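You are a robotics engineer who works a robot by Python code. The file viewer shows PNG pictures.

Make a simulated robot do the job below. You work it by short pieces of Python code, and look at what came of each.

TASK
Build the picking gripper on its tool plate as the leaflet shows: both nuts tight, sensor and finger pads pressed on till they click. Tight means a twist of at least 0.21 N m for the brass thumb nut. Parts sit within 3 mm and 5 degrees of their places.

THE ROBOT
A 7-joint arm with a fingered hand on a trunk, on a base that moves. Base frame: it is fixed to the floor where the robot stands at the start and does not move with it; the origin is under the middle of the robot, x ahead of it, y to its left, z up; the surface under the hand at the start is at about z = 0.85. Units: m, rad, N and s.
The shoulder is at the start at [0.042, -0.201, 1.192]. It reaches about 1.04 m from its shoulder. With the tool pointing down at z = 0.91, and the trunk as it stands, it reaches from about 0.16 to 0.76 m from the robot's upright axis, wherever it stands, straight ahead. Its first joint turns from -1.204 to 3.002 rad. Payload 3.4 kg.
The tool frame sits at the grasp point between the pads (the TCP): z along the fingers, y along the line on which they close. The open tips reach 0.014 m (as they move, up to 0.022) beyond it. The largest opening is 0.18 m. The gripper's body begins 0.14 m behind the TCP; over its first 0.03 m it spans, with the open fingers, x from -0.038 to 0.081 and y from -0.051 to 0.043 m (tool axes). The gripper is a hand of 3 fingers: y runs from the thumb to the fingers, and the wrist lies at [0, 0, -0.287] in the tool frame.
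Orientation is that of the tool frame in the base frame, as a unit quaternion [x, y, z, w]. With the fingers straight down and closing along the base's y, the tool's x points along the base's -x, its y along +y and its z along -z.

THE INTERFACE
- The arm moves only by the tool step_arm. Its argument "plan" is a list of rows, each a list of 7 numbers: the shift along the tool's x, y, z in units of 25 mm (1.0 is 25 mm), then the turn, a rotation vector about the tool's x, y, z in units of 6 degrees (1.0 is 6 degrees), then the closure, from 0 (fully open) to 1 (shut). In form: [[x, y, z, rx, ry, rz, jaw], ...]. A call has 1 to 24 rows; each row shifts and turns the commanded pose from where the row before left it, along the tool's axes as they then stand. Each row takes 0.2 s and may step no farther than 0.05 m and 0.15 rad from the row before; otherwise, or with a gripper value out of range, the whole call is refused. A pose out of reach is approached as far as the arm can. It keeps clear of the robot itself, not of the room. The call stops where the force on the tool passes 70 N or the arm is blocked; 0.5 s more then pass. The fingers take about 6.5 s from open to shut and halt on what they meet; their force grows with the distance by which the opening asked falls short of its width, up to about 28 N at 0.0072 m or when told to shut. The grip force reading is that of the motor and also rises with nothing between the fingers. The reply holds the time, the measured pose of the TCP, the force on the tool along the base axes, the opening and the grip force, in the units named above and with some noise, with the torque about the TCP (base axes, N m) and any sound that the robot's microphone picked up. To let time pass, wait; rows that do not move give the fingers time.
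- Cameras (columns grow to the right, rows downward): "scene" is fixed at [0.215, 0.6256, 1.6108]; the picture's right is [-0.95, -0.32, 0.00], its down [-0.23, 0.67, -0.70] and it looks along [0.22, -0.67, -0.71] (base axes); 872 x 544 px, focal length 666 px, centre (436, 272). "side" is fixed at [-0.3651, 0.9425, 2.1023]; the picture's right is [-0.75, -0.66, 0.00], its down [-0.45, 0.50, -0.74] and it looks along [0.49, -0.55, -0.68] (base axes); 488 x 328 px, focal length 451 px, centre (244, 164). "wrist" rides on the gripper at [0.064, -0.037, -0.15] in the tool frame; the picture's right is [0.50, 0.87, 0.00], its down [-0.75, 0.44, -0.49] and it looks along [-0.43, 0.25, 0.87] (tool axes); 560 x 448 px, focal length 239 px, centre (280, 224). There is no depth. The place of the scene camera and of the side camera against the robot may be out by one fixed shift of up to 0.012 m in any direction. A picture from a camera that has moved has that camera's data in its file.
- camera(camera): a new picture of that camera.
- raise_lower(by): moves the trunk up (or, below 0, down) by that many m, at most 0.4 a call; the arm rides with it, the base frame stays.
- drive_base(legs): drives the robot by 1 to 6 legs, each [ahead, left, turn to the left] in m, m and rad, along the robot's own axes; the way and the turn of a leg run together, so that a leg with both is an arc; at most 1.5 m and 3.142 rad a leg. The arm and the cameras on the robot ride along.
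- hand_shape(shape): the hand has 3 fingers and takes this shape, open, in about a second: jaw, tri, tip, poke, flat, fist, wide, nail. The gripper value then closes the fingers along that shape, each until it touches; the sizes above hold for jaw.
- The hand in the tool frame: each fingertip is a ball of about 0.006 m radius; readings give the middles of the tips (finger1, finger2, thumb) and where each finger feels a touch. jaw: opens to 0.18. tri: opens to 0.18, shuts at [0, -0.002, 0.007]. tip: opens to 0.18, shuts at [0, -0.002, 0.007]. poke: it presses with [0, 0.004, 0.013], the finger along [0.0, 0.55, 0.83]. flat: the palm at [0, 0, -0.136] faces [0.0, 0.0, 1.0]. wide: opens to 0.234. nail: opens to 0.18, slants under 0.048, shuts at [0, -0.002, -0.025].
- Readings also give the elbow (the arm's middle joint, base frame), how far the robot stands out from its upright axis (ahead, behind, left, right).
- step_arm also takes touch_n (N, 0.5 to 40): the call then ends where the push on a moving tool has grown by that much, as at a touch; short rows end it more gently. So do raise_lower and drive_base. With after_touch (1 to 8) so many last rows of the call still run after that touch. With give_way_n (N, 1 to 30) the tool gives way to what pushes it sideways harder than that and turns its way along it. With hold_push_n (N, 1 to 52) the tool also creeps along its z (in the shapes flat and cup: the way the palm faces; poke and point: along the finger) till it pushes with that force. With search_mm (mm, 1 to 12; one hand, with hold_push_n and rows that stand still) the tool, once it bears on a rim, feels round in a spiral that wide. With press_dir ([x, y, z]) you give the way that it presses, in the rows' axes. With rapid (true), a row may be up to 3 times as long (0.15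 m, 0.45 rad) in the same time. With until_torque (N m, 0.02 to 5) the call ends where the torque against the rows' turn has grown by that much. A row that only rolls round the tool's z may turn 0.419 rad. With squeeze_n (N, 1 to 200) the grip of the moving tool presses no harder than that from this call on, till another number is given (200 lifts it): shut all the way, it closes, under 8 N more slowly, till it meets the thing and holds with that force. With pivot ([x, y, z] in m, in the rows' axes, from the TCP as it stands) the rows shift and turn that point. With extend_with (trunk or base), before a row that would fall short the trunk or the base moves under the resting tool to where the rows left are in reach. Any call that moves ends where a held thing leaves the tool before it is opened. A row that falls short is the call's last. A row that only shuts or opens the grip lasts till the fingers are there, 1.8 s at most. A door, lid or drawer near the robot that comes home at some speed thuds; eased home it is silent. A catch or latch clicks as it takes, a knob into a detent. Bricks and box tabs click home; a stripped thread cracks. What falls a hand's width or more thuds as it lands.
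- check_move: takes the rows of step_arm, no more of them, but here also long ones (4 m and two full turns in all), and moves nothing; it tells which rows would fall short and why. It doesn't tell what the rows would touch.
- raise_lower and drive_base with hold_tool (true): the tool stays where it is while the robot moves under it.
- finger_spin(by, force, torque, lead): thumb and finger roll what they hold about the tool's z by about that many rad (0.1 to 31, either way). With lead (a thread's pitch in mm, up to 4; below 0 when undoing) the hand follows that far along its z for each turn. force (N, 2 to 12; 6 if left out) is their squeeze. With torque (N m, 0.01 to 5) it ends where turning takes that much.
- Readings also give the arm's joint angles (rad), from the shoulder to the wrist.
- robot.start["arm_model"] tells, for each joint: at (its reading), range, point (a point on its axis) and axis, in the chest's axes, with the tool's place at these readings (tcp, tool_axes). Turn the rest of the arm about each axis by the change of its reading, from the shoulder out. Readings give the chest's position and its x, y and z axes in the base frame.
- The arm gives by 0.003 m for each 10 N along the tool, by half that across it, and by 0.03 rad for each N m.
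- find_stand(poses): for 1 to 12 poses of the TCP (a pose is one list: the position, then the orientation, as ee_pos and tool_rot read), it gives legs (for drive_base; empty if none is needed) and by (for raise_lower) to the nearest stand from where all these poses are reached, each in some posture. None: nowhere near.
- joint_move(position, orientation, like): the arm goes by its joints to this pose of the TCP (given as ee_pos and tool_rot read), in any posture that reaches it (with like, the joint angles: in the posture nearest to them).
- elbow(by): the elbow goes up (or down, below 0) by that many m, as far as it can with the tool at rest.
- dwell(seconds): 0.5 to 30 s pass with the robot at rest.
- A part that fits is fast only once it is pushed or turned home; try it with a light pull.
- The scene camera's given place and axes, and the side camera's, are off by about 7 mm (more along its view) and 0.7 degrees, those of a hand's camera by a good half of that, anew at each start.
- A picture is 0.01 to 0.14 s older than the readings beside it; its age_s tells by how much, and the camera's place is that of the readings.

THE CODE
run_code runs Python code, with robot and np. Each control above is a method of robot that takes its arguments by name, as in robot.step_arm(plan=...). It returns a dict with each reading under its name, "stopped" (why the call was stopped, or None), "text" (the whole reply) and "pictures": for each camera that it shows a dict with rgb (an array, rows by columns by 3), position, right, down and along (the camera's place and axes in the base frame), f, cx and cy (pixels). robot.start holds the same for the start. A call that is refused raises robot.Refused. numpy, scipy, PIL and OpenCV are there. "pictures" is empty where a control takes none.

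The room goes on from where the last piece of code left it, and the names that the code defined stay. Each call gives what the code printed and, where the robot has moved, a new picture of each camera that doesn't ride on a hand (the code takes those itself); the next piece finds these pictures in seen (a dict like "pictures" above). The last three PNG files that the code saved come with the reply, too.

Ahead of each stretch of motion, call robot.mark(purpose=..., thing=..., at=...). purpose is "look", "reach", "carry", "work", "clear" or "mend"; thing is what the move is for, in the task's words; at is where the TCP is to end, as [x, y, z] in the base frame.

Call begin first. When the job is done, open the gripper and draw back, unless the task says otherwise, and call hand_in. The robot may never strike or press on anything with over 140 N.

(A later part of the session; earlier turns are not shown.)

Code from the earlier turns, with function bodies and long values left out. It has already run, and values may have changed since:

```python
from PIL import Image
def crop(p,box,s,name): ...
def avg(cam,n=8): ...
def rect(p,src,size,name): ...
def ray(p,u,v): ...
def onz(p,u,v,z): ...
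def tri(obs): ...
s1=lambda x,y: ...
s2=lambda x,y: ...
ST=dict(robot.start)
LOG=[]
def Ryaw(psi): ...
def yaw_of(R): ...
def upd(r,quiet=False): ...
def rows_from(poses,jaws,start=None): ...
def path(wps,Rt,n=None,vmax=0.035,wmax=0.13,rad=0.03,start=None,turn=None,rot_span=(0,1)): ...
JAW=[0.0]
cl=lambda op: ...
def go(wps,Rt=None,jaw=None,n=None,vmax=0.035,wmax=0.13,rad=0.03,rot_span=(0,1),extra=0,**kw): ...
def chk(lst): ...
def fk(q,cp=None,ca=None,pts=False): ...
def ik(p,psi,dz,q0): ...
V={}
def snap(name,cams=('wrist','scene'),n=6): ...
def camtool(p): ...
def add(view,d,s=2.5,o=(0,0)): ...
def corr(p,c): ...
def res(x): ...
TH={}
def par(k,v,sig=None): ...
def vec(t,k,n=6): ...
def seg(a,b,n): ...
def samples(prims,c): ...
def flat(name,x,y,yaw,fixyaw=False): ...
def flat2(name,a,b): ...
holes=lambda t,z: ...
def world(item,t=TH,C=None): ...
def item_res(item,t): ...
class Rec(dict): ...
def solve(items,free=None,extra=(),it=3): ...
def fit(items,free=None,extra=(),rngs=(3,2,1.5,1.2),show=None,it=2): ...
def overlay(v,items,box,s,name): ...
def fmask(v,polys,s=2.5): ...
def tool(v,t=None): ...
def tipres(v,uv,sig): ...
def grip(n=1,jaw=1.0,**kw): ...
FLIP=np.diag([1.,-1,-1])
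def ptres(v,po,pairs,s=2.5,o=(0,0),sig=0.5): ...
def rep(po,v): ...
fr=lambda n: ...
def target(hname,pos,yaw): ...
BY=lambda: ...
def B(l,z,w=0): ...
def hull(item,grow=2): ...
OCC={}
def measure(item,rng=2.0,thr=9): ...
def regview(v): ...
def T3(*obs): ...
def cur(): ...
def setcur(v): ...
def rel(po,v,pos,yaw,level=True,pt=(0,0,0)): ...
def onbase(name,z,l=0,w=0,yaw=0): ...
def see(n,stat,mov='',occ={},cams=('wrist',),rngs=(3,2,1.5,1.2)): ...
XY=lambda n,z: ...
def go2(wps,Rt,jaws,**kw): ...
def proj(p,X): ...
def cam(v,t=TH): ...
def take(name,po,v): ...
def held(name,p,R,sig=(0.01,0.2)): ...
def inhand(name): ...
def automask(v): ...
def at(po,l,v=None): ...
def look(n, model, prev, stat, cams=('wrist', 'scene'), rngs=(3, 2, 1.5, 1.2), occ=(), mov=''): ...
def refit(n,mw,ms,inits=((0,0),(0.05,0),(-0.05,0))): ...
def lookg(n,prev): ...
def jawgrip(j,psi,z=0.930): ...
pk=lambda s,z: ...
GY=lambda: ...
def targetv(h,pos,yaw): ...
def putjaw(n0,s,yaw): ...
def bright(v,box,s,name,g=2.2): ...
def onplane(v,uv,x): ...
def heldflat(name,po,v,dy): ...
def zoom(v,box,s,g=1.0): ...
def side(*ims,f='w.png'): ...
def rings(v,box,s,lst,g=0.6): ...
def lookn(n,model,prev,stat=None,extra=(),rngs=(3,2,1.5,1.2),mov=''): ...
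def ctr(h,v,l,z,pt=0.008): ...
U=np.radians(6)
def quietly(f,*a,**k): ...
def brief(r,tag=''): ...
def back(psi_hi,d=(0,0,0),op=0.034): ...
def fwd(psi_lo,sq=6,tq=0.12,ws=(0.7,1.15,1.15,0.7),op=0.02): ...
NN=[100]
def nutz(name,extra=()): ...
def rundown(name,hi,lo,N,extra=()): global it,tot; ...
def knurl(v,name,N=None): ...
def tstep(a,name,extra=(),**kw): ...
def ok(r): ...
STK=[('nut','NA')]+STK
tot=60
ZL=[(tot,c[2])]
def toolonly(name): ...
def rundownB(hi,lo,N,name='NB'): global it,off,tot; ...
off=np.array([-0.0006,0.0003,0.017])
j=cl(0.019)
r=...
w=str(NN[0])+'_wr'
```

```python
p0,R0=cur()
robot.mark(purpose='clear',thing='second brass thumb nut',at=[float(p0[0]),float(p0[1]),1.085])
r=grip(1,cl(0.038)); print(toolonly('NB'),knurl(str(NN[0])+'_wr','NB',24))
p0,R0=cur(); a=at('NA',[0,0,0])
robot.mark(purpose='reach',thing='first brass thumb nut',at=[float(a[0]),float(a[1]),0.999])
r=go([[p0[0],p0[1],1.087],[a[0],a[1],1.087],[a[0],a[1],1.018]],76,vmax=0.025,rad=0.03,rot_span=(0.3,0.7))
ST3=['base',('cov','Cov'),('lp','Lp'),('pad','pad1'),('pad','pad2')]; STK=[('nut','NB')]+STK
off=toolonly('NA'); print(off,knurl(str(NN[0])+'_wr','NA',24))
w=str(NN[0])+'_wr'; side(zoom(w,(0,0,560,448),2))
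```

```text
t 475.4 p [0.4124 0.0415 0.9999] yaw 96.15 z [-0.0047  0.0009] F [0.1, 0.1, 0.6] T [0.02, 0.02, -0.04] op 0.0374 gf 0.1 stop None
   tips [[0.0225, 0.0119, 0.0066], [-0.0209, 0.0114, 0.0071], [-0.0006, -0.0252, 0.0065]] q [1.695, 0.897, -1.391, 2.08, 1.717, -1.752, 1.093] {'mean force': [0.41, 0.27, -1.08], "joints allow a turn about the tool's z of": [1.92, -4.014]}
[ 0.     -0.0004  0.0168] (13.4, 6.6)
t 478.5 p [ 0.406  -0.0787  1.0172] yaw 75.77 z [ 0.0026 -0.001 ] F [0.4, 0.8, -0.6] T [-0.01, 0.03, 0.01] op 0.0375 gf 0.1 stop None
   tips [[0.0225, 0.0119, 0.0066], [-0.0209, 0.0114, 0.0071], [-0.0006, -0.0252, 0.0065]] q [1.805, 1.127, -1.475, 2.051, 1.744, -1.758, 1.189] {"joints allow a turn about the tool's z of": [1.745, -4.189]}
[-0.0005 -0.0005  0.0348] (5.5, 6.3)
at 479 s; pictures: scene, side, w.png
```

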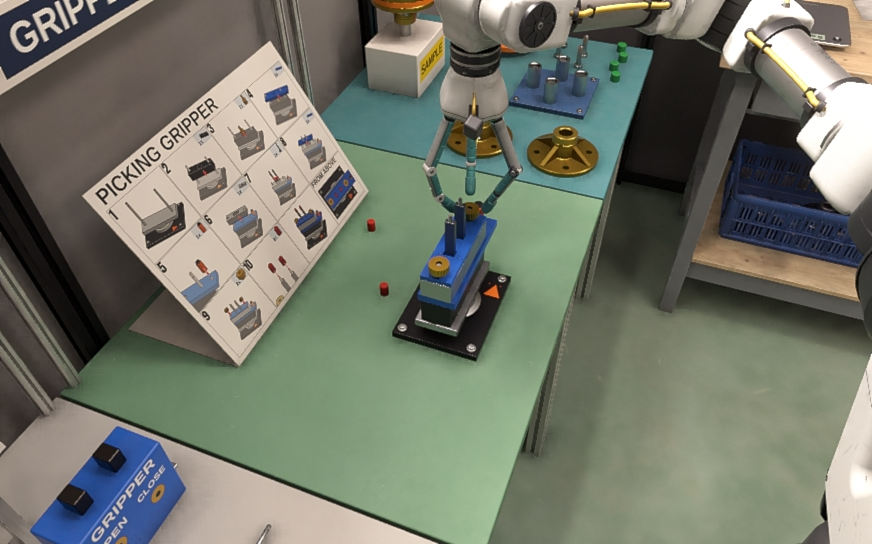

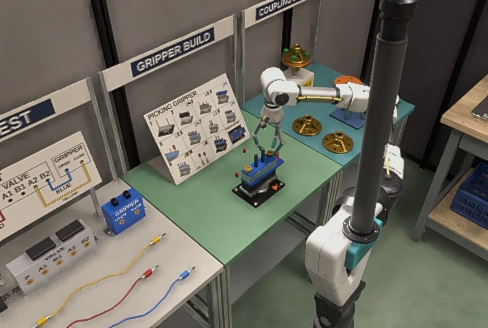

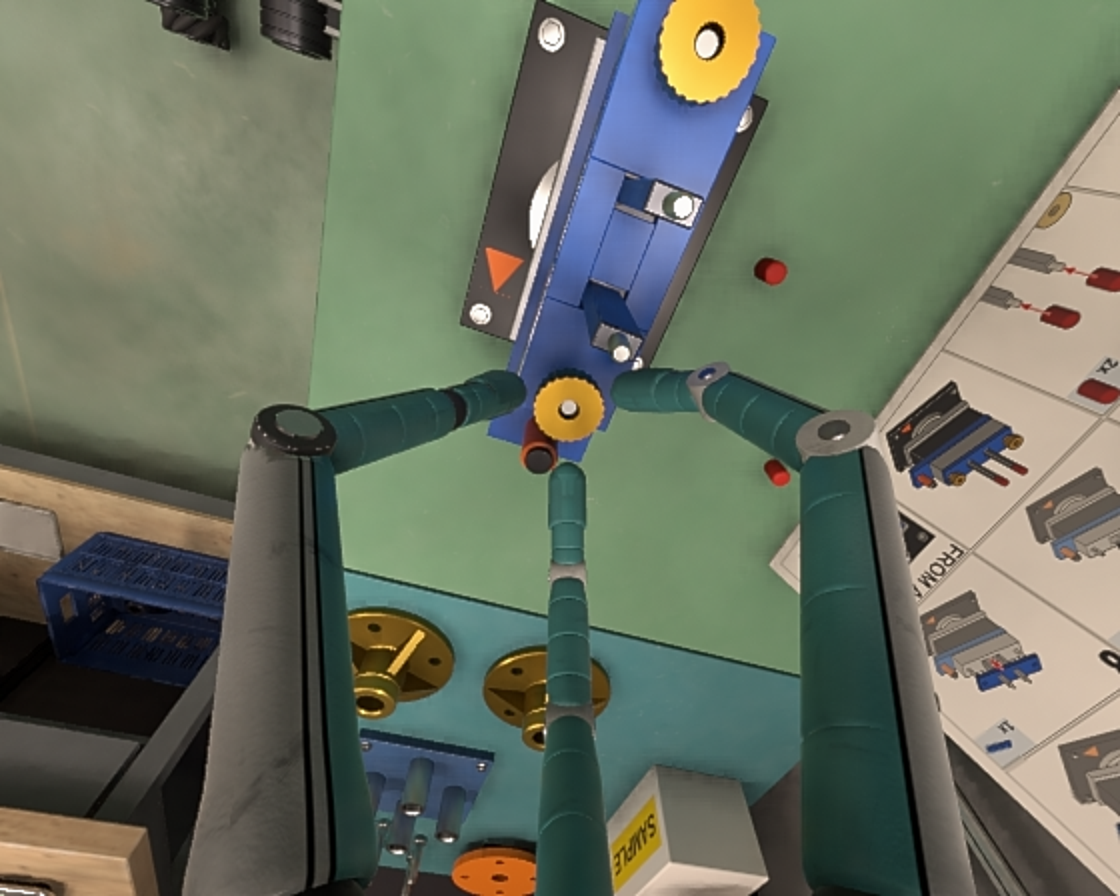

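```python
vA=str(NN[0])+'_wr'; print(vA)
p0,R0=cur()
r=go([p0+[0.0004,0.0004,-0.0182]],None,vmax=0.007)
robot.mark(purpose='work',thing='first brass thumb nut',at=[float(a[0]),float(a[1]),0.999])
off=toolonly('NA'); print(off,knurl(str(NN[0])+'_wr','NA',24))
assert np.linalg.norm(off[:2])<0.002 and 0.015<off[2]<0.018
j=cl(0.019); JAW[0]=j
r=upd(robot.step_arm(plan=[[0,0,0,0,0,0,j]]*2+[[0,0,0,0,0,float(0.075/U),j]]*3,squeeze_n=20),True); brief(r); print(r['fingertips'])
toolonly('NA'); print(knurl(str(NN[0])+'_wr','NA',24))
for k in range(4):
    if not ok(r): break
    r=upd(robot.step_arm(plan=[[0,0,0,0,0,float(0.04/U),j]]*2),True); brief(r,'step'); print('   ',r['fingertips'],toolonly('NA'),knurl(str(NN[0])+'_wr','NA',24))
w=str(NN[0])+'_wr'; side(zoom(w,(170,120,380,330),4))
```

```text
188_wr
t 479.7 p [ 0.4069 -0.0774  0.9987] yaw 75.82 z [ 0.0015 -0.0009] F [-0.4, 0.3, -0.1] T [0.01, 0.03, 0.01] op 0.0375 gf 0.2 stop None
   tips [[0.0225, 0.0119, 0.0066], [-0.0209, 0.0114, 0.0071], [-0.0006, -0.0252, 0.0065]] q [1.772, 1.133, -1.485, 2.063, 1.712, -1.728, 1.19] {"joints allow a turn about the tool's z of": [1.745, -4.189]}
[0.0003 0.0008 0.0162] (5.5, 5.9)
 t 482.1 [ 0.4065 -0.078   0.9981] yaw 63.3 F [-0.9, -1.6, 0.0] T [0.03, -0.02, 0.11] op 0.0253 gf 19.9 None {} touch
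[[0.015, 0.0066, 0.0071], [-0.0134, 0.0116, 0.0072], [0.0003, -0.0175, 0.0064]]
(5.0, 4.4)
step t 483.2 [ 0.4078 -0.078   0.9978] yaw 58.8 F [1.8, 1.4, -0.2] T [-0.03, 0.0, 0.24] op 0.0252 gf 19.7 None {} touch
    [[0.0159, 0.0054, 0.0064], [-0.0134, 0.0116, 0.0072], [0.0003, -0.0175, 0.0064]] [0.0009 0.0011 0.0155] (5.2, 4.6)
step t 484.0 [ 0.4079 -0.0779  0.9989] yaw 54.5 F [3.6, 1.9, 0.1] T [-0.04, -0.03, 0.28] op 0.0251 gf 19.8 None {} touch
    [[0.014, 0.0063, 0.0055], [-0.0139, 0.0109, 0.0072], [0.0003, -0.0175, 0.0064]] [0.0011 0.0012 0.016 ] (0.3, 5.8)
step t 485.0 [ 0.4036 -0.0766  0.9985] yaw 49.4 F [-7.9, 2.8, 2.2] T [-0.08, 0.03, -0.03] op 0.0142 gf 7.2 None {} touch
    [[-0.0186, 0.0029, -0.0047], [-0.0074, -0.0132, 0.0007], [-0.0001, -0.0137, 0.0055]] [-0.0034  0.0019  0.0166] (14.0, 2.8)
at 485 s; pictures: scene, side, w.png
```

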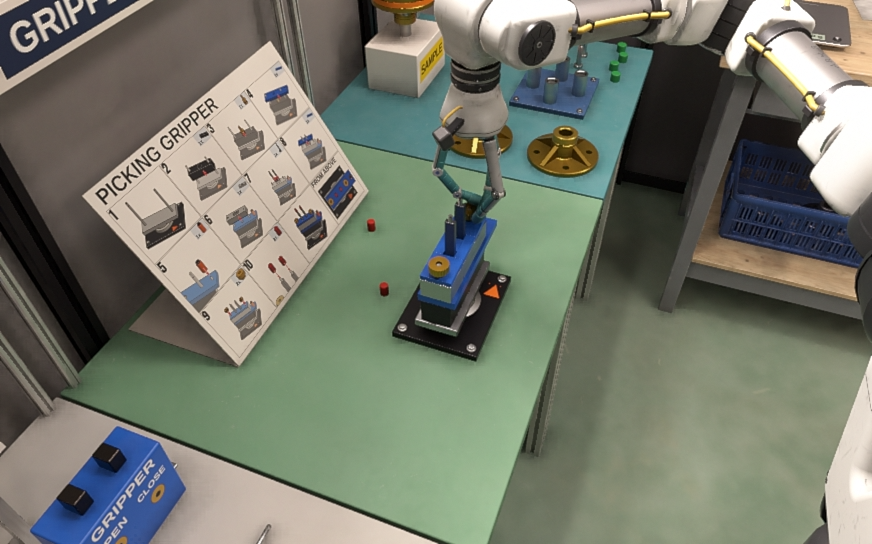

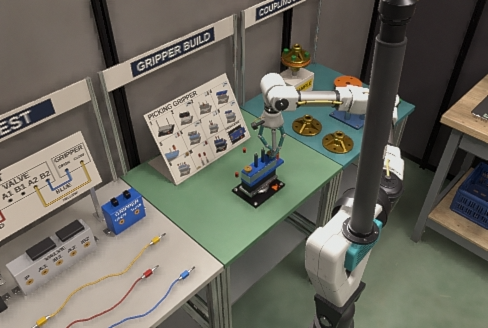

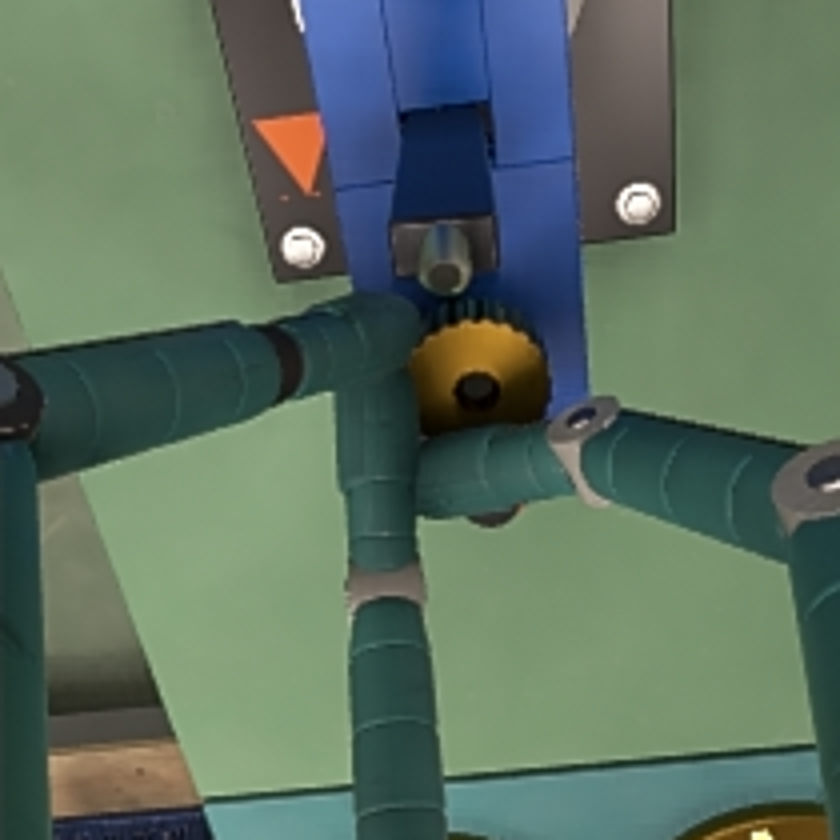

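```python
robot.mark(purpose='clear',thing='first brass thumb nut',at=[float(a[0]),float(a[1]),1.03])
j=JAW[0]; j2=cl(0.03); JAW[0]=j2
r=upd(robot.step_arm(plan=[[0,0,-0.25,0,0,0,j],[0,0,-0.4,0,0,0,j2],[0,0,-0.4,0,0,0,j2],[0,0,-0.2,0,0,0,j2]]))
c,it=nutz('NA'); w=str(NN[0])+'_wr'; print(w,knurl(w,'NA',24),knurl(w,'NB',24),knurl(vA,'NB',24))
side(zoom(w,(170,0,400,330),3),zoom(w[:-2]+'sc',(400,180,520,320),5))
```

```text
t 486.3 p [ 0.4067 -0.0781  1.029 ] yaw 49.23 z [-0.0012  0.0014] F [-0.4, 0.3, -0.1] T [0.0, 0.02, -0.02] op 0.0295 gf 0.1 stop None
   tips [[0.0189, 0.0112, 0.0084], [-0.0194, 0.0113, 0.008], [-0.0002, -0.0217, 0.0071]] q [1.859, 1.119, -1.477, 2.035, 1.784, -1.785, 1.655] {"joints allow a turn about the tool's z of": [1.396, -4.538]}
   view 194 nut [ 0.4068 -0.0783  0.9834] tool-nut [0.0006 0.0007 0.0465]
194_wr (12.9, 4.1) (14.0, 9.2) (12.4, 11.6)
at 486 s; pictures: scene, side, w.png
```

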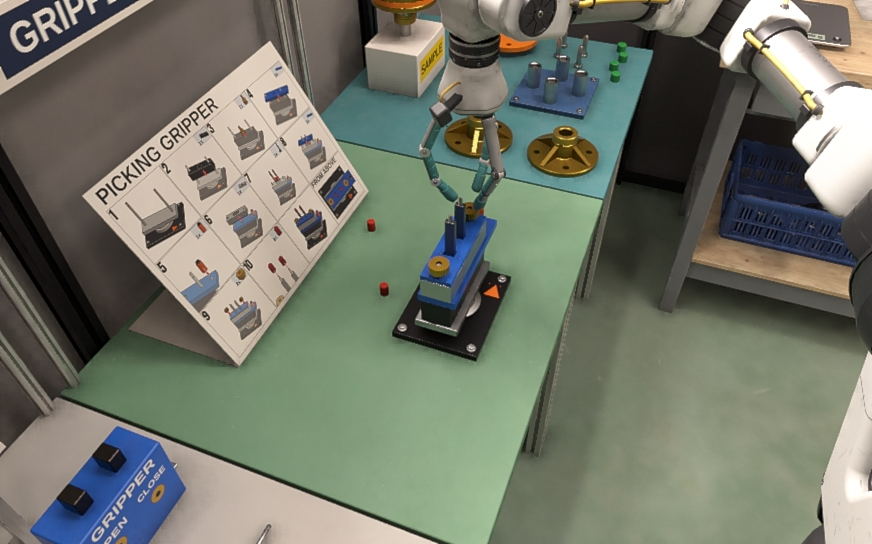

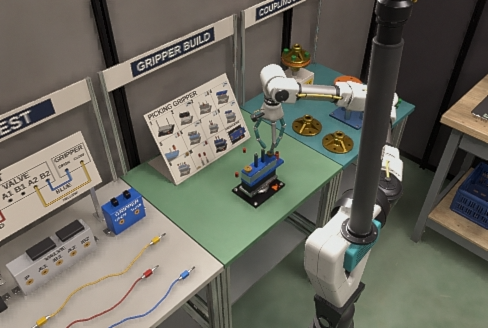

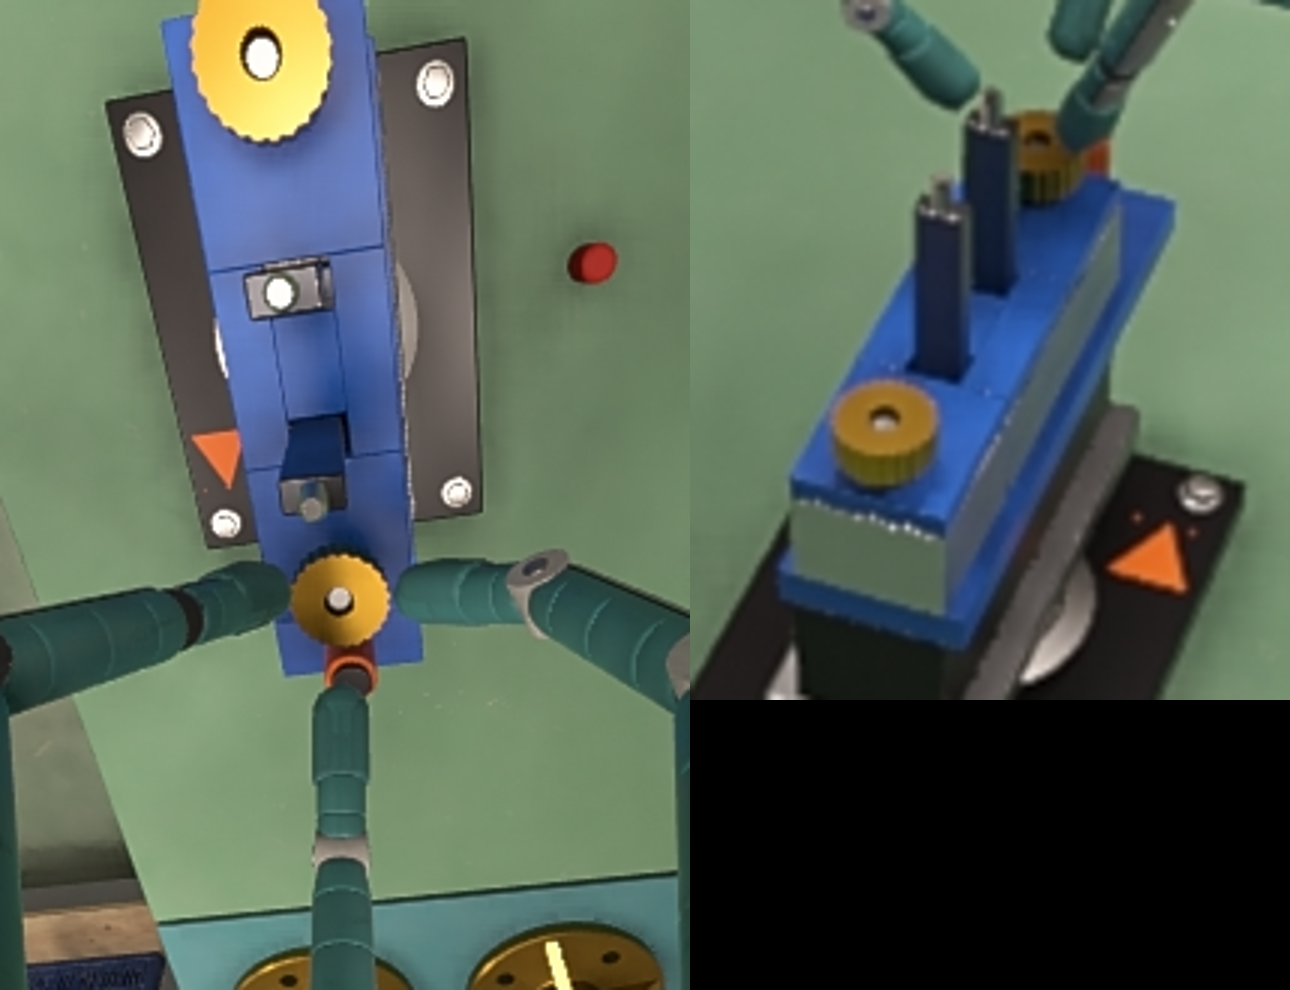

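```python
print([(l['clock'],k,l[k]) for l in LOG for k in l if 'sound' in k or 'hear' in k])
print({k:round(float(v),4) for k,v in TH.items() if k.startswith('j_')})
UP=[('jawU','J1'),('jawU','J2')]
vs=['188_wr','194_wr','189_wr','179_wr','187_wr','122_wr','125_wr','131_wr','61_wr','194_sc','61_sc']
its=[(v,*u) for v in vs for u in UP]
for x in its:
    C=cam(x[0]); o=[u for u in UP if u!=x[1:]][0]
    near=np.linalg.norm(np.array(C['position'])[:2]-at(o[1],[0,0,0])[:2])<np.linalg.norm(np.array(C['position'])[:2]-at(x[2],[0,0,0])[:2])
    OCC[x]=[(x[0],*o)] if near else []
ims=[]
for v in ['188_wr','194_wr','179_wr','122_wr','131_wr','194_sc']:
    col=[]
    for J in ('J1','J2'):
        c=at(J,[0.006,0,0]); c[2]=1.049; u=proj(cam(v),c[None])[0]; h=14 if 'wr' in v else 7; box=(int(u[0])-h,int(u[1])-h,int(u[0])+h,int(u[1])+h)
        col.append(np.array(rings(v,box,200/(2*h),[(c,0.0022,(255,0,0))],0.7).resize((200,200))))
    ims.append(Image.fromarray(np.vstack(col)))
side(*ims); print(at('J1',[0.006,0,0]),at('J2',[0.006,0,0]))
```

```text
[(83.8, 'heard', 'snap')]
{'j_a': 0.0096, 'j_b': 0.0096, 'j_h': 0.0183, 'j_x0': 0.0025, 'j_w': 0.0068, 'j_H': 0.0839, 'j_P': 0.0946, 'j_px': 0.0061}
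[ 0.4102 -0.0003  0.9543] [ 0.4087 -0.0376  0.9543]
at 486 s; pictures: w.png
```

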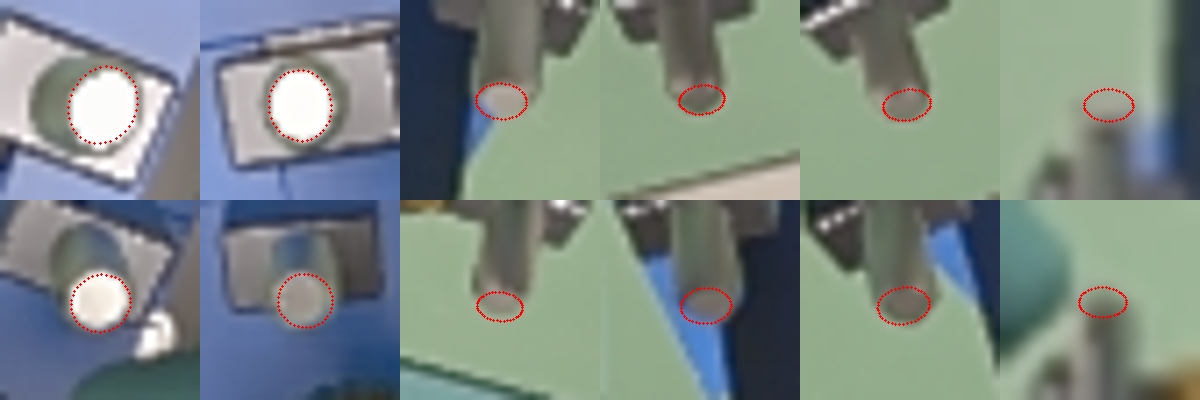

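```python
p2=XY('pad2',0.894)
robot.mark(purpose='reach',thing='finger pad',at=[float(p2[0]),float(p2[1]),0.868])
ST['_c']=None
chk([([0.56,-0.135,1.0],57),(p2,57),(XY('pad2',0.868),57)])
r=go([[0.57,-0.138,1.015],p2],57,jaw=cl(0.03),vmax=0.03,rad=0.09)
it=see('80',[('pad','pad2'),('pad','pad1'),'base',('lp','Lp')],mov='pad2',occ={'base':STK,('lp','Lp'):STK[:4]},cams=('wrist','scene'))
overlay('80_wr',it,(0,0,560,448),2,'w.png'); side(zoom('80_wr',(255,170,315,230),9,0.7),zoom('72_wr',(500,170,560,230),9,0.7),f='s.png')
```

```text
every row is in reach
fingertips at the last pose, as now bent (base frame): [[0.617, -0.138, 0.862], [0.596, -0.17, 0.862], [0.579, -0.136, 0.863]]
t 489.3 p [ 0.5975 -0.1487  0.8957] yaw 56.87 z [0.0064 0.002 ] F [-0.3, 0.7, 0.7] T [0.0, 0.0, 0.01] op 0.0294 gf 0.1 stop None
   tips [[0.0172, 0.0115, 0.008], [-0.0194, 0.0113, 0.008], [-0.0002, -0.0217, 0.0071]] q [1.641, 0.771, -1.58, 1.218, 1.567, -1.553, 1.023] {"joints allow a turn about the tool's z of": [1.92, -4.014]}
med px 0.074 n 63 80_wr.0=-0.0006(0.4) 80_wr.1=-0.0006(0.4) 80_wr.2=-0.0005(0.5) 80_wr.3=0.0006(1.3) 80_wr.4=-0.0006(1.3) 80_wr.5=-0.0002(1.3) pad2.a=-0.0000(0.1) pad2.x=0.5968(0.3) pad2.y=-0.1470(0.4)
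tool [ 0.5973 -0.1482  0.8965] 56.86934391606213
at 489 s; pictures: scene, side, w.png, s.png
```

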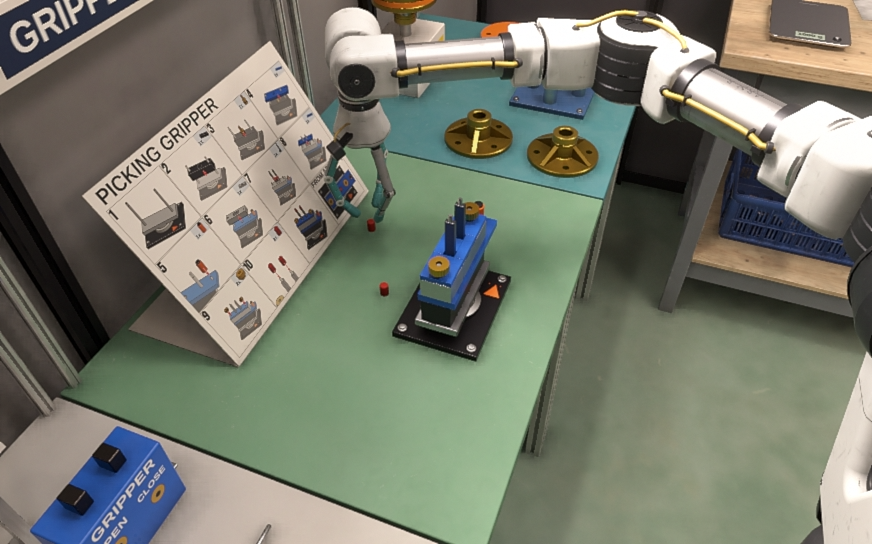

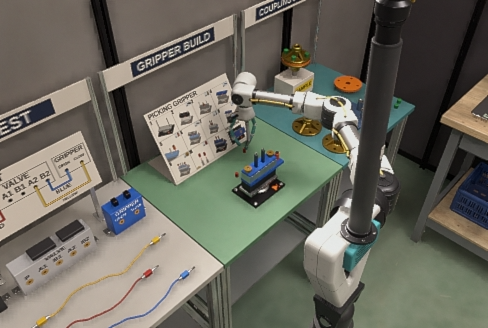

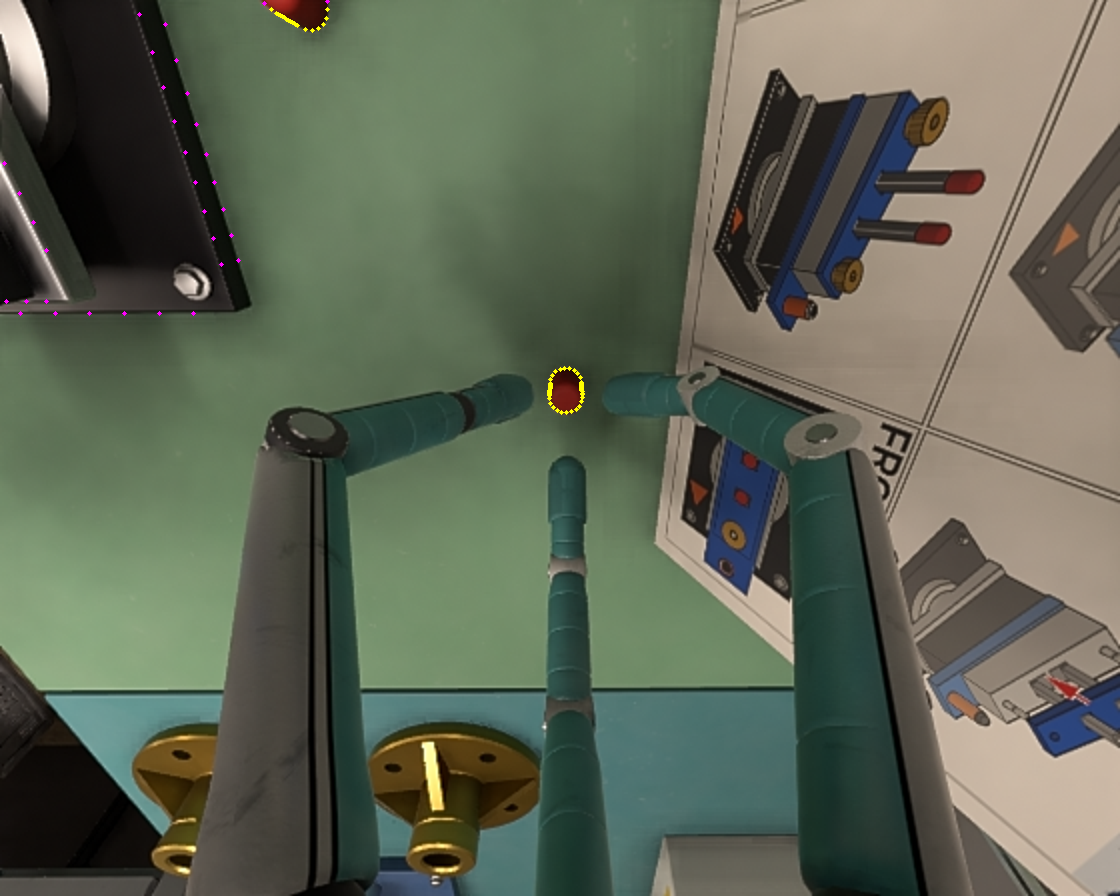

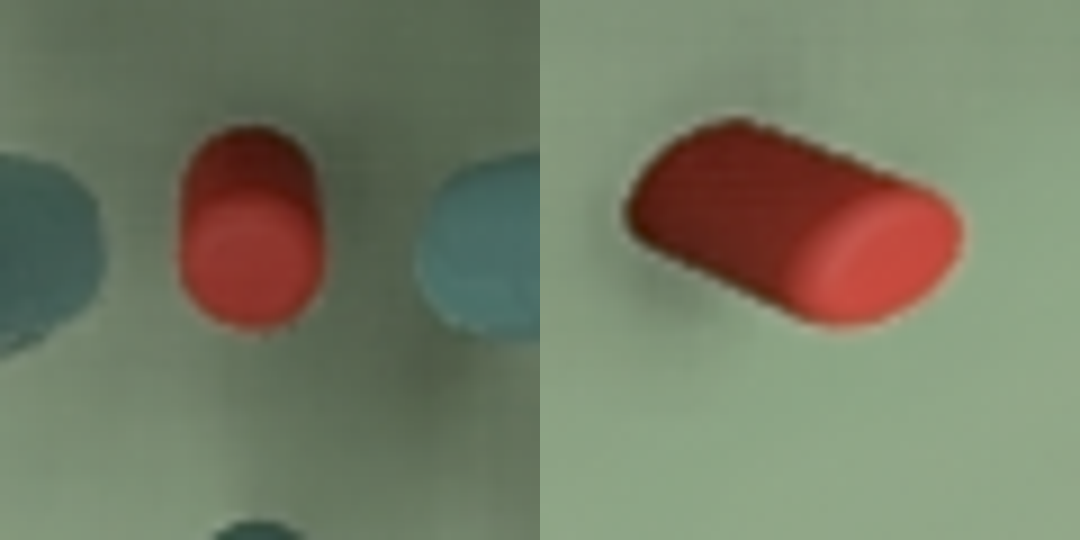

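```python
p0,R0=cur()
r=go([p0+[-0.0008,0.0011,-0.0285]],None,vmax=0.009)
r=grip(1,cl(0.005),squeeze_n=10)
snap('81'); take('h81','pad2','81_wr'); w='81_wr'; held('h81',*inhand('h81'),sig=(0.003,0.1))
it=[(w,'pad','h81'),('81_sc','pad','h81')]
fit(it,fr('h81 81_wr'),show=lambda k:True); rep('h81',w)
overlay(w,it,(245,175,325,255),8,'w.png'); overlay('81_sc',it,(345,200,395,250),12,'s.png')
```

```text
t 490.9 p [ 0.598  -0.1455  0.8667] yaw 56.85 z [0.0066 0.0021] F [0.9, 0.1, -0.3] T [0.02, -0.02, 0.02] op 0.0294 gf 0.2 stop None
   tips [[0.0172, 0.0115, 0.008], [-0.0194, 0.0113, 0.008], [-0.0002, -0.0217, 0.0071]] q [1.597, 0.768, -1.58, 1.218, 1.546, -1.511, 1.028] {"joints allow a turn about the tool's z of": [1.92, -4.014]}
t 492.0 p [ 0.598  -0.1456  0.8668] yaw 56.77 z [0.0063 0.0031] F [0.4, -0.5, 0.1] T [-0.01, 0.03, 0.0] op 0.014 gf 9.7 stop None
   tips [[0.0097, 0.0061, 0.0072], [-0.0104, 0.0048, 0.0061], [-0.0006, -0.0106, 0.006]] q [1.597, 0.768, -1.58, 1.218, 1.546, -1.511, 1.028] {'mean force': [-0.36, -0.11, 0.36], 'touch': [[0.0064, 0.0041, 0.0069], [-0.0055, 0.0043, 0.006], [0.0009, -0.0069, 0.0064]], "joints allow a turn about the tool's z of": [1.92, -4.014]}
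med px 0.166 n 38 81_wr.0=-0.0011(0.5) 81_wr.1=0.0012(0.5) 81_wr.2=0.0001(0.7) 81_wr.3=-0.0009(1.3) 81_wr.4=-0.0008(1.4) 81_wr.5=-0.0000(1.4) h81.0=-0.0003(0.5) h81.1=-0.0005(0.5) h81.2=0.0162(1.2) h81.3=0.0404(29.2) h81.4=0.0423(28.1) h81.5=0.0007(100.0)
h81 at [ 0.5969 -0.1466  0.8509] yaw 0.07 up [ 0.043  -0.0396]
at 492 s; pictures: scene, side, w.png, s.png
```

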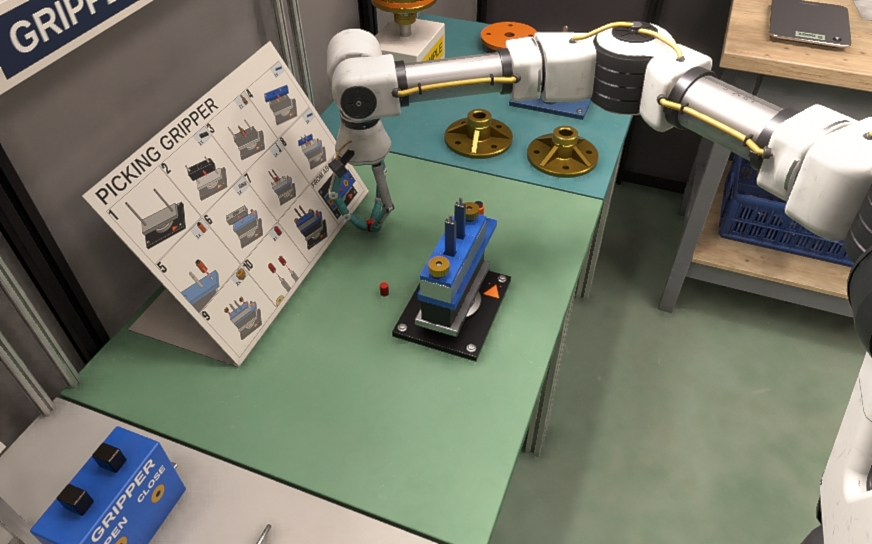

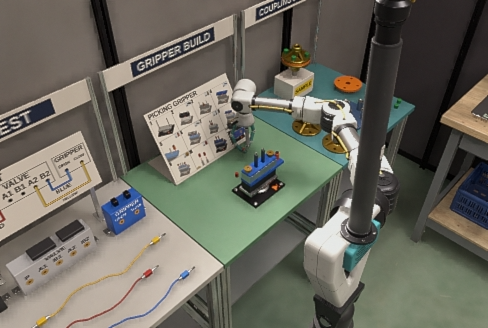

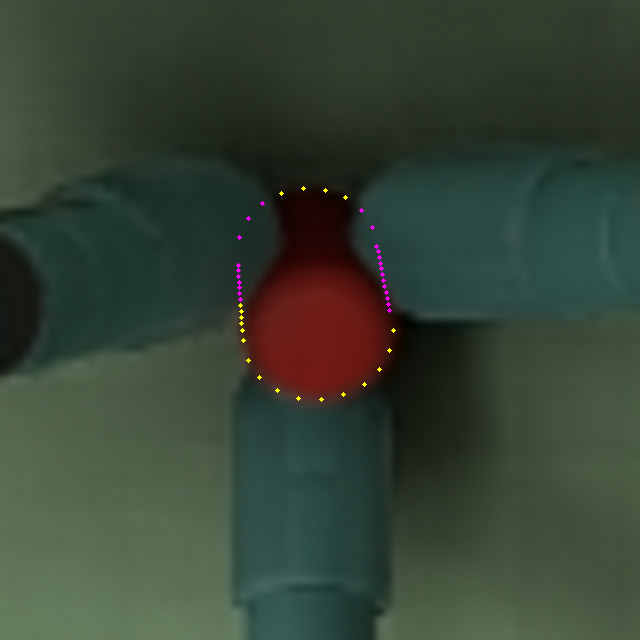

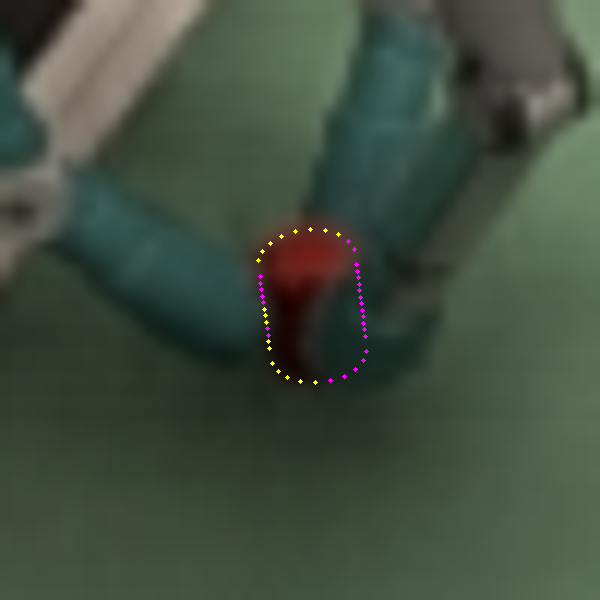

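```python
PG={'J1':np.array([0.4102,-0.0003]),'J2':np.array([0.4087,-0.0376])}
p0=cur()[0]; hp=inhand('h81')[0]; psi=78
p=np.r_[PG['J2'],1.056]-Ryaw(psi).apply(hp); print(p)
robot.mark(purpose='carry',thing='finger pad',at=[float(p[0]),float(p[1]),1.055])
r=go([p0+[-0.01,0.004,0.08],[0.47,-0.075,1.088],p+[0.006,-0.003,0.01],p],psi,vmax=0.028,rad=0.06,rot_span=(0.15,0.9))
ST3=['base',('cov','Cov'),('pad','pad1'),('nut','NA'),('nut','NB'),('jawU','J1')]
it=lookn('82','pad','h81'); print(at('h82',[0,0,0],'82_wr')-np.r_[PG['J2'],1.049])
overlay('82_wr',it,(200,40,380,270),4.5,'w.png'); overlay('82_sc',it,(430,165,490,230),12,'s.png')
```

```text
[ 0.4093 -0.0375  1.0722]
t 495.8 p [ 0.408  -0.0372  1.073 ] yaw 78.33 z [-0.0029  0.002 ] F [-0.2, -0.1, 0.4] T [-0.03, 0.02, 0.02] op 0.0134 gf 10.2 stop None
   tips [[0.0097, 0.0061, 0.0072], [-0.0093, 0.0052, 0.0058], [-0.0006, -0.0106, 0.006]] q [1.93, 1.021, -1.447, 2.007, 1.869, -1.84, 1.237] {'touch': [[0.0056, 0.0039, 0.0075], [-0.0065, 0.004, 0.0059], [0.0001, -0.007, 0.0063]], "joints allow a turn about the tool's z of": [1.745, -4.189]}
med px 0.183 n 229 82_wr.0=-0.0010(0.1) 82_wr.1=-0.0012(0.2) 82_wr.2=-0.0004(0.2) 82_wr.3=-0.0017(0.7) 82_wr.4=0.0016(0.5) 82_wr.5=0.0002(0.8) h82.0=0.0019(0.8) h82.1=-0.0014(0.7) h82.2=0.0128(0.7) h82.3=-0.0289(46.9) h82.4=-0.0214(40.4) h82.5=0.0000(50.0)
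h82 at [ 0.4069 -0.0342  1.06  ] yaw 21.53 up [0.0307 0.003 ]
tool [ 0.4079 -0.0363  1.0728] 78.29186986890545 [-0.0014 -0.0003]
[-0.0018  0.0034  0.011 ]
at 496 s; pictures: scene, side, w.png, s.png
```

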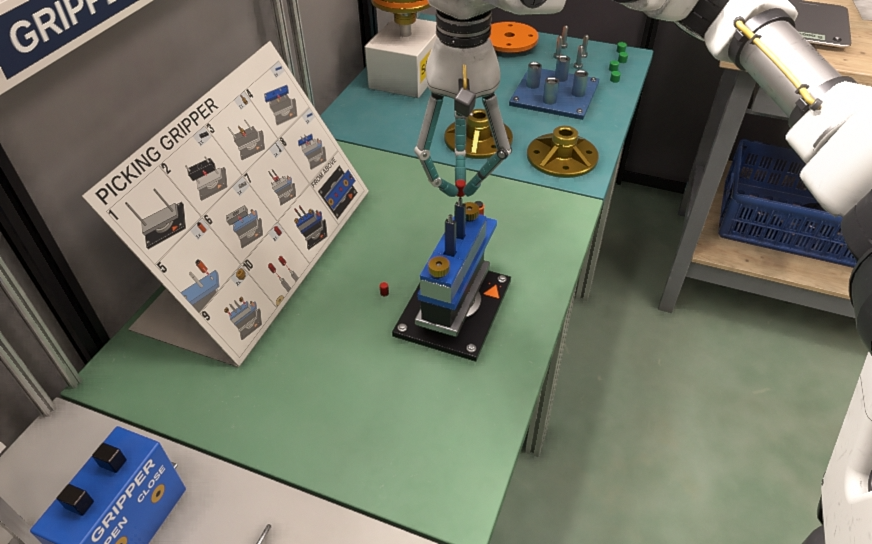

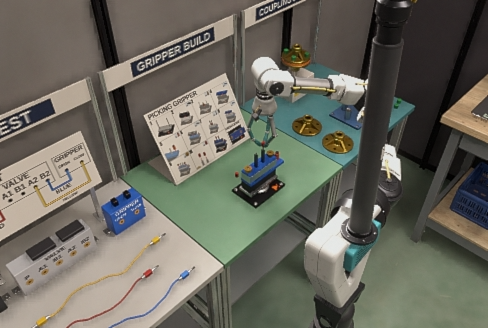

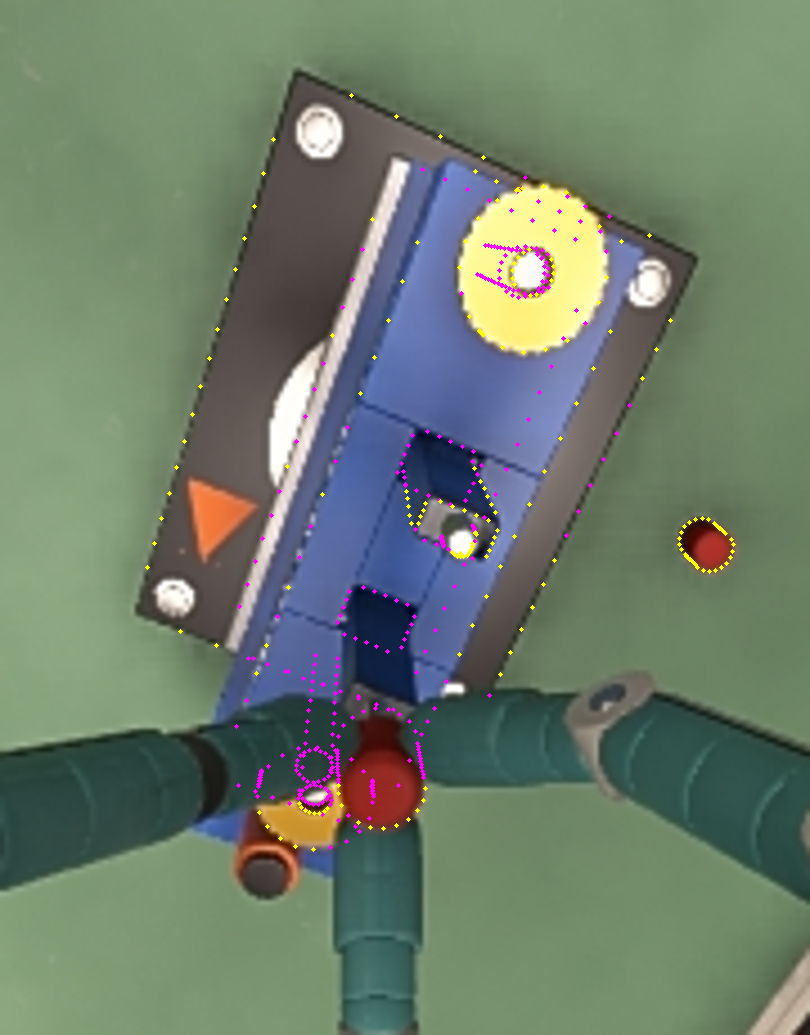

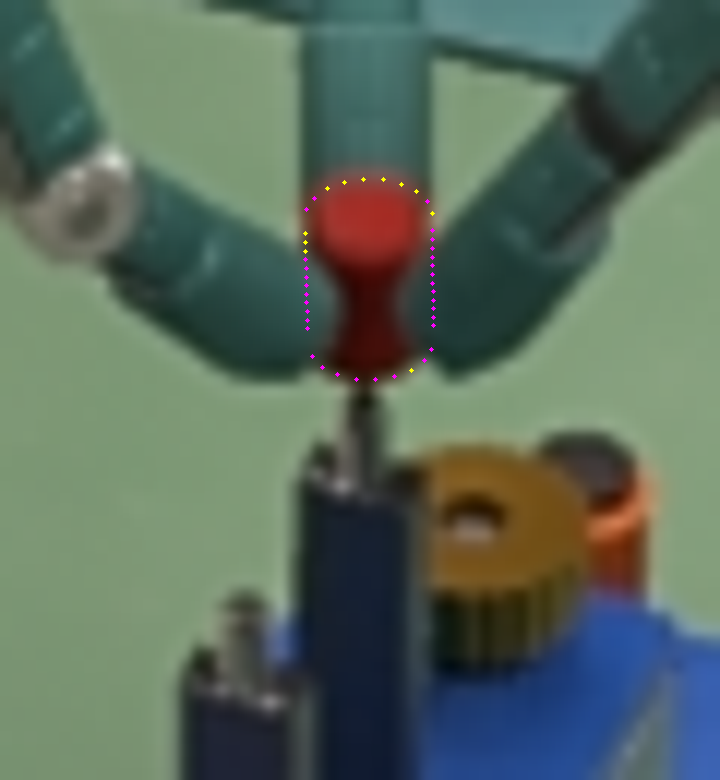

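```python
def padfit(n,z,prev=None):
    h='h'+n; w=n+'_wr'; held(h,[0,0,z],FLIP if prev is None else inhand(prev)[1],sig=(0.002,0.06)); par(h+'.2',z,0.0002)
    it=[(w,'pad',h)]; OCC[it[0]]=[]
    fit(it,fr(h),show=lambda k:True); rep(h,w); return it
def redmap(v,box,s):
    a=V[v]['rgb'].astype(float); g=np.clip((a[...,0]+4)/(a.sum(2)+12)*400-100,0,255).astype(np.uint8)
    im=Image.fromarray(g).crop(box).convert('RGB'); return im.resize((int(im.width*s),int(im.height*s)),Image.BICUBIC)
padfit('81',0.0161); it=padfit('82',0.0161); print(at('h82',[0,0,0],'82_wr')-np.r_[PG['J2'],1.049])
box=(262,185,307,232); overlay('82_wr',it+[('82_wr','jawU','J2')],box,9,'s.png')
side(zoom('81_wr',box,9,0.6),zoom('82_wr',box,9,0.6),Image.open('s.png')); overlay('82_sc',[('82_sc','pad','h82'),('82_sc','jawU','J2')],(430,165,490,230),12,'s.png')
```

```text
med px 0.182 n 19 h81.0=0.0003(0.4) h81.1=0.0001(0.4) h81.2=0.0161(0.2) h81.3=0.0150(30.6) h81.4=-0.0337(29.3) h81.5=0.0001(60.0)
h81 at [ 0.5978 -0.1465  0.851 ] yaw 56.79 up [-0.0125 -0.0389]
med px 0.096 n 14 h82.0=-0.0004(0.3) h82.1=0.0006(0.4) h82.2=0.0161(0.2) h82.3=-0.0377(28.7) h82.4=0.0557(22.3) h82.5=-0.0001(60.0)
h82 at [ 0.4083 -0.0368  1.0567] yaw 78.23 up [-0.0242  0.0624]
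[-0.0004  0.0008  0.0077]
at 496 s; pictures: w.png, s.png
```

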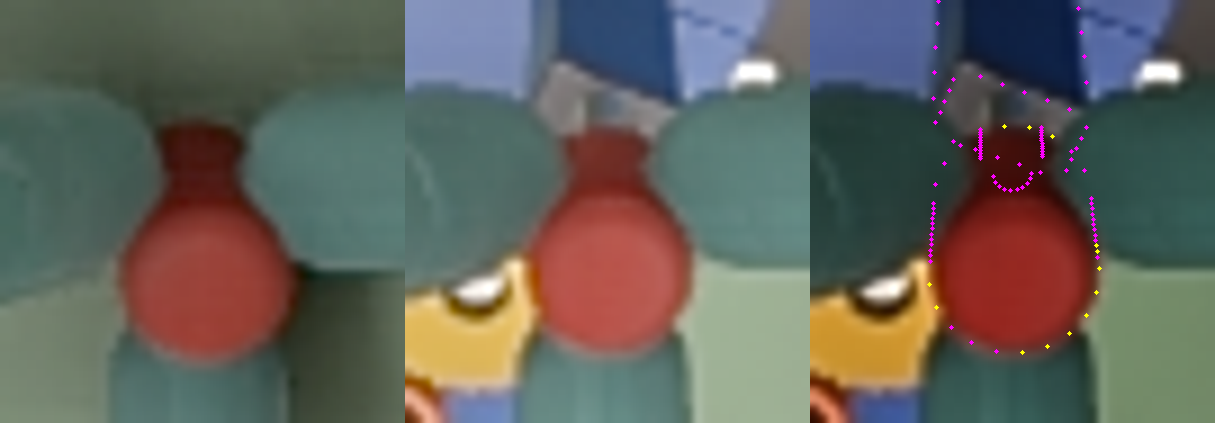

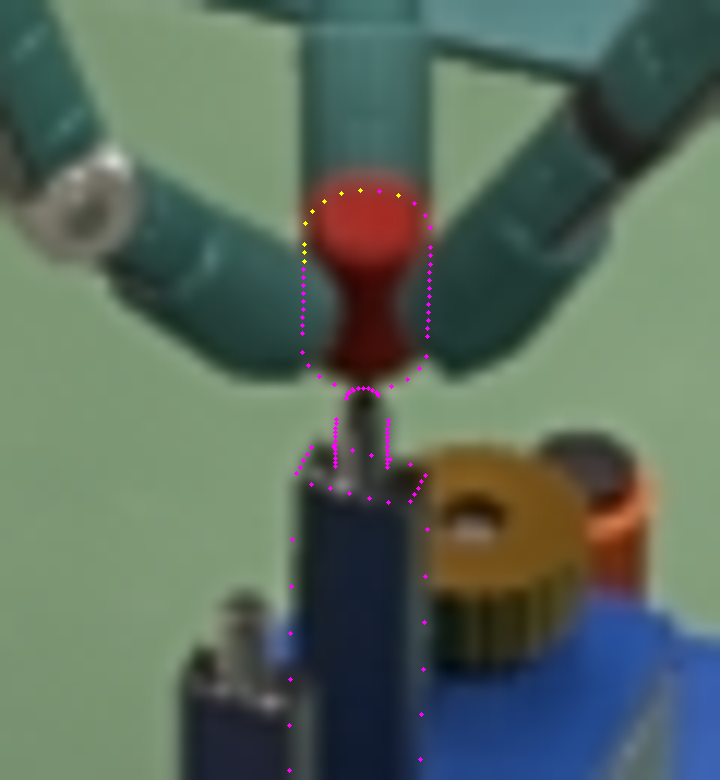

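```python
setcur('82_wr'); p0,R0=cur()
r=go([p0+[0.0002,-0.0004,-0.004],p0+[0.0002,-0.0004,-0.019]],None,vmax=0.0018,rad=0.001,touch_n=3.5)
def lookp(n,z,J):
    it=lookn(n,None,None); it+=padfit(n,z); print('off',at('h'+n,[0,0,0],n+'_wr')-np.r_[PG[J],1.0382])
    u=proj(cam(n+'_sc'),np.r_[PG[J],1.045][None])[0].astype(int)
    side(zoom(n+'_wr',(250,170,320,240),8,0.7),zoom(n+'_sc',(u[0]-25,u[1]-25,u[0]+25,u[1]+25),11.2,0.8)); return it
it=lookp('83',0.0161,'J2')
```

```text
t 498.1 p [ 0.408  -0.0398  1.0642] yaw 78.31 z [-0.0034  0.002 ] F [-0.8, -0.3, 1.1] T [-0.01, 0.0, -0.02] op 0.0134 gf 9.9 stop stopped in row 9: the force on the tool changed by as much as was asked; the commanded pose now lies on the row's line, as far along as the tool got
   tips [[0.0084, 0.0061, 0.0058], [-0.0093, 0.0052, 0.0058], [-0.0005, -0.01, 0.0061]] q [1.915, 1.03, -1.45, 2.012, 1.854, -1.829, 1.23] {'touch': [[0.0056, 0.0038, 0.0048], [-0.0057, 0.0038, 0.0065], [-0.0002, -0.0063, 0.0059]], "joints allow a turn about the tool's z of": [1.745, -4.189], 'stopped in row 9': "the force on the tool changed by as much as was asked; the commanded pose now lies on the row's line, as far along as the tool got"}
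med px 0.198 n 210 83_wr.0=-0.0002(0.1) 83_wr.1=-0.0006(0.2) 83_wr.2=-0.0005(0.2) 83_wr.3=-0.0013(0.7) 83_wr.4=0.0027(0.5) 83_wr.5=0.0013(0.8)
tool [ 0.4085 -0.0394  1.0645] 78.24355085898301 [-0.0011  0.0006]
med px 0.167 n 15 h83.0=-0.0001(0.4) h83.1=0.0004(0.6) h83.2=0.0161(0.2) h83.3=0.0203(42.5) h83.4=-0.0636(33.3) h83.5=0.0008(60.0)
h83 at [ 0.4089 -0.0395  1.0484] yaw 78.25 up [ 0.0081 -0.0669]
off [ 0.0002 -0.0019  0.0102]
at 498 s; pictures: scene, side, w.png
```

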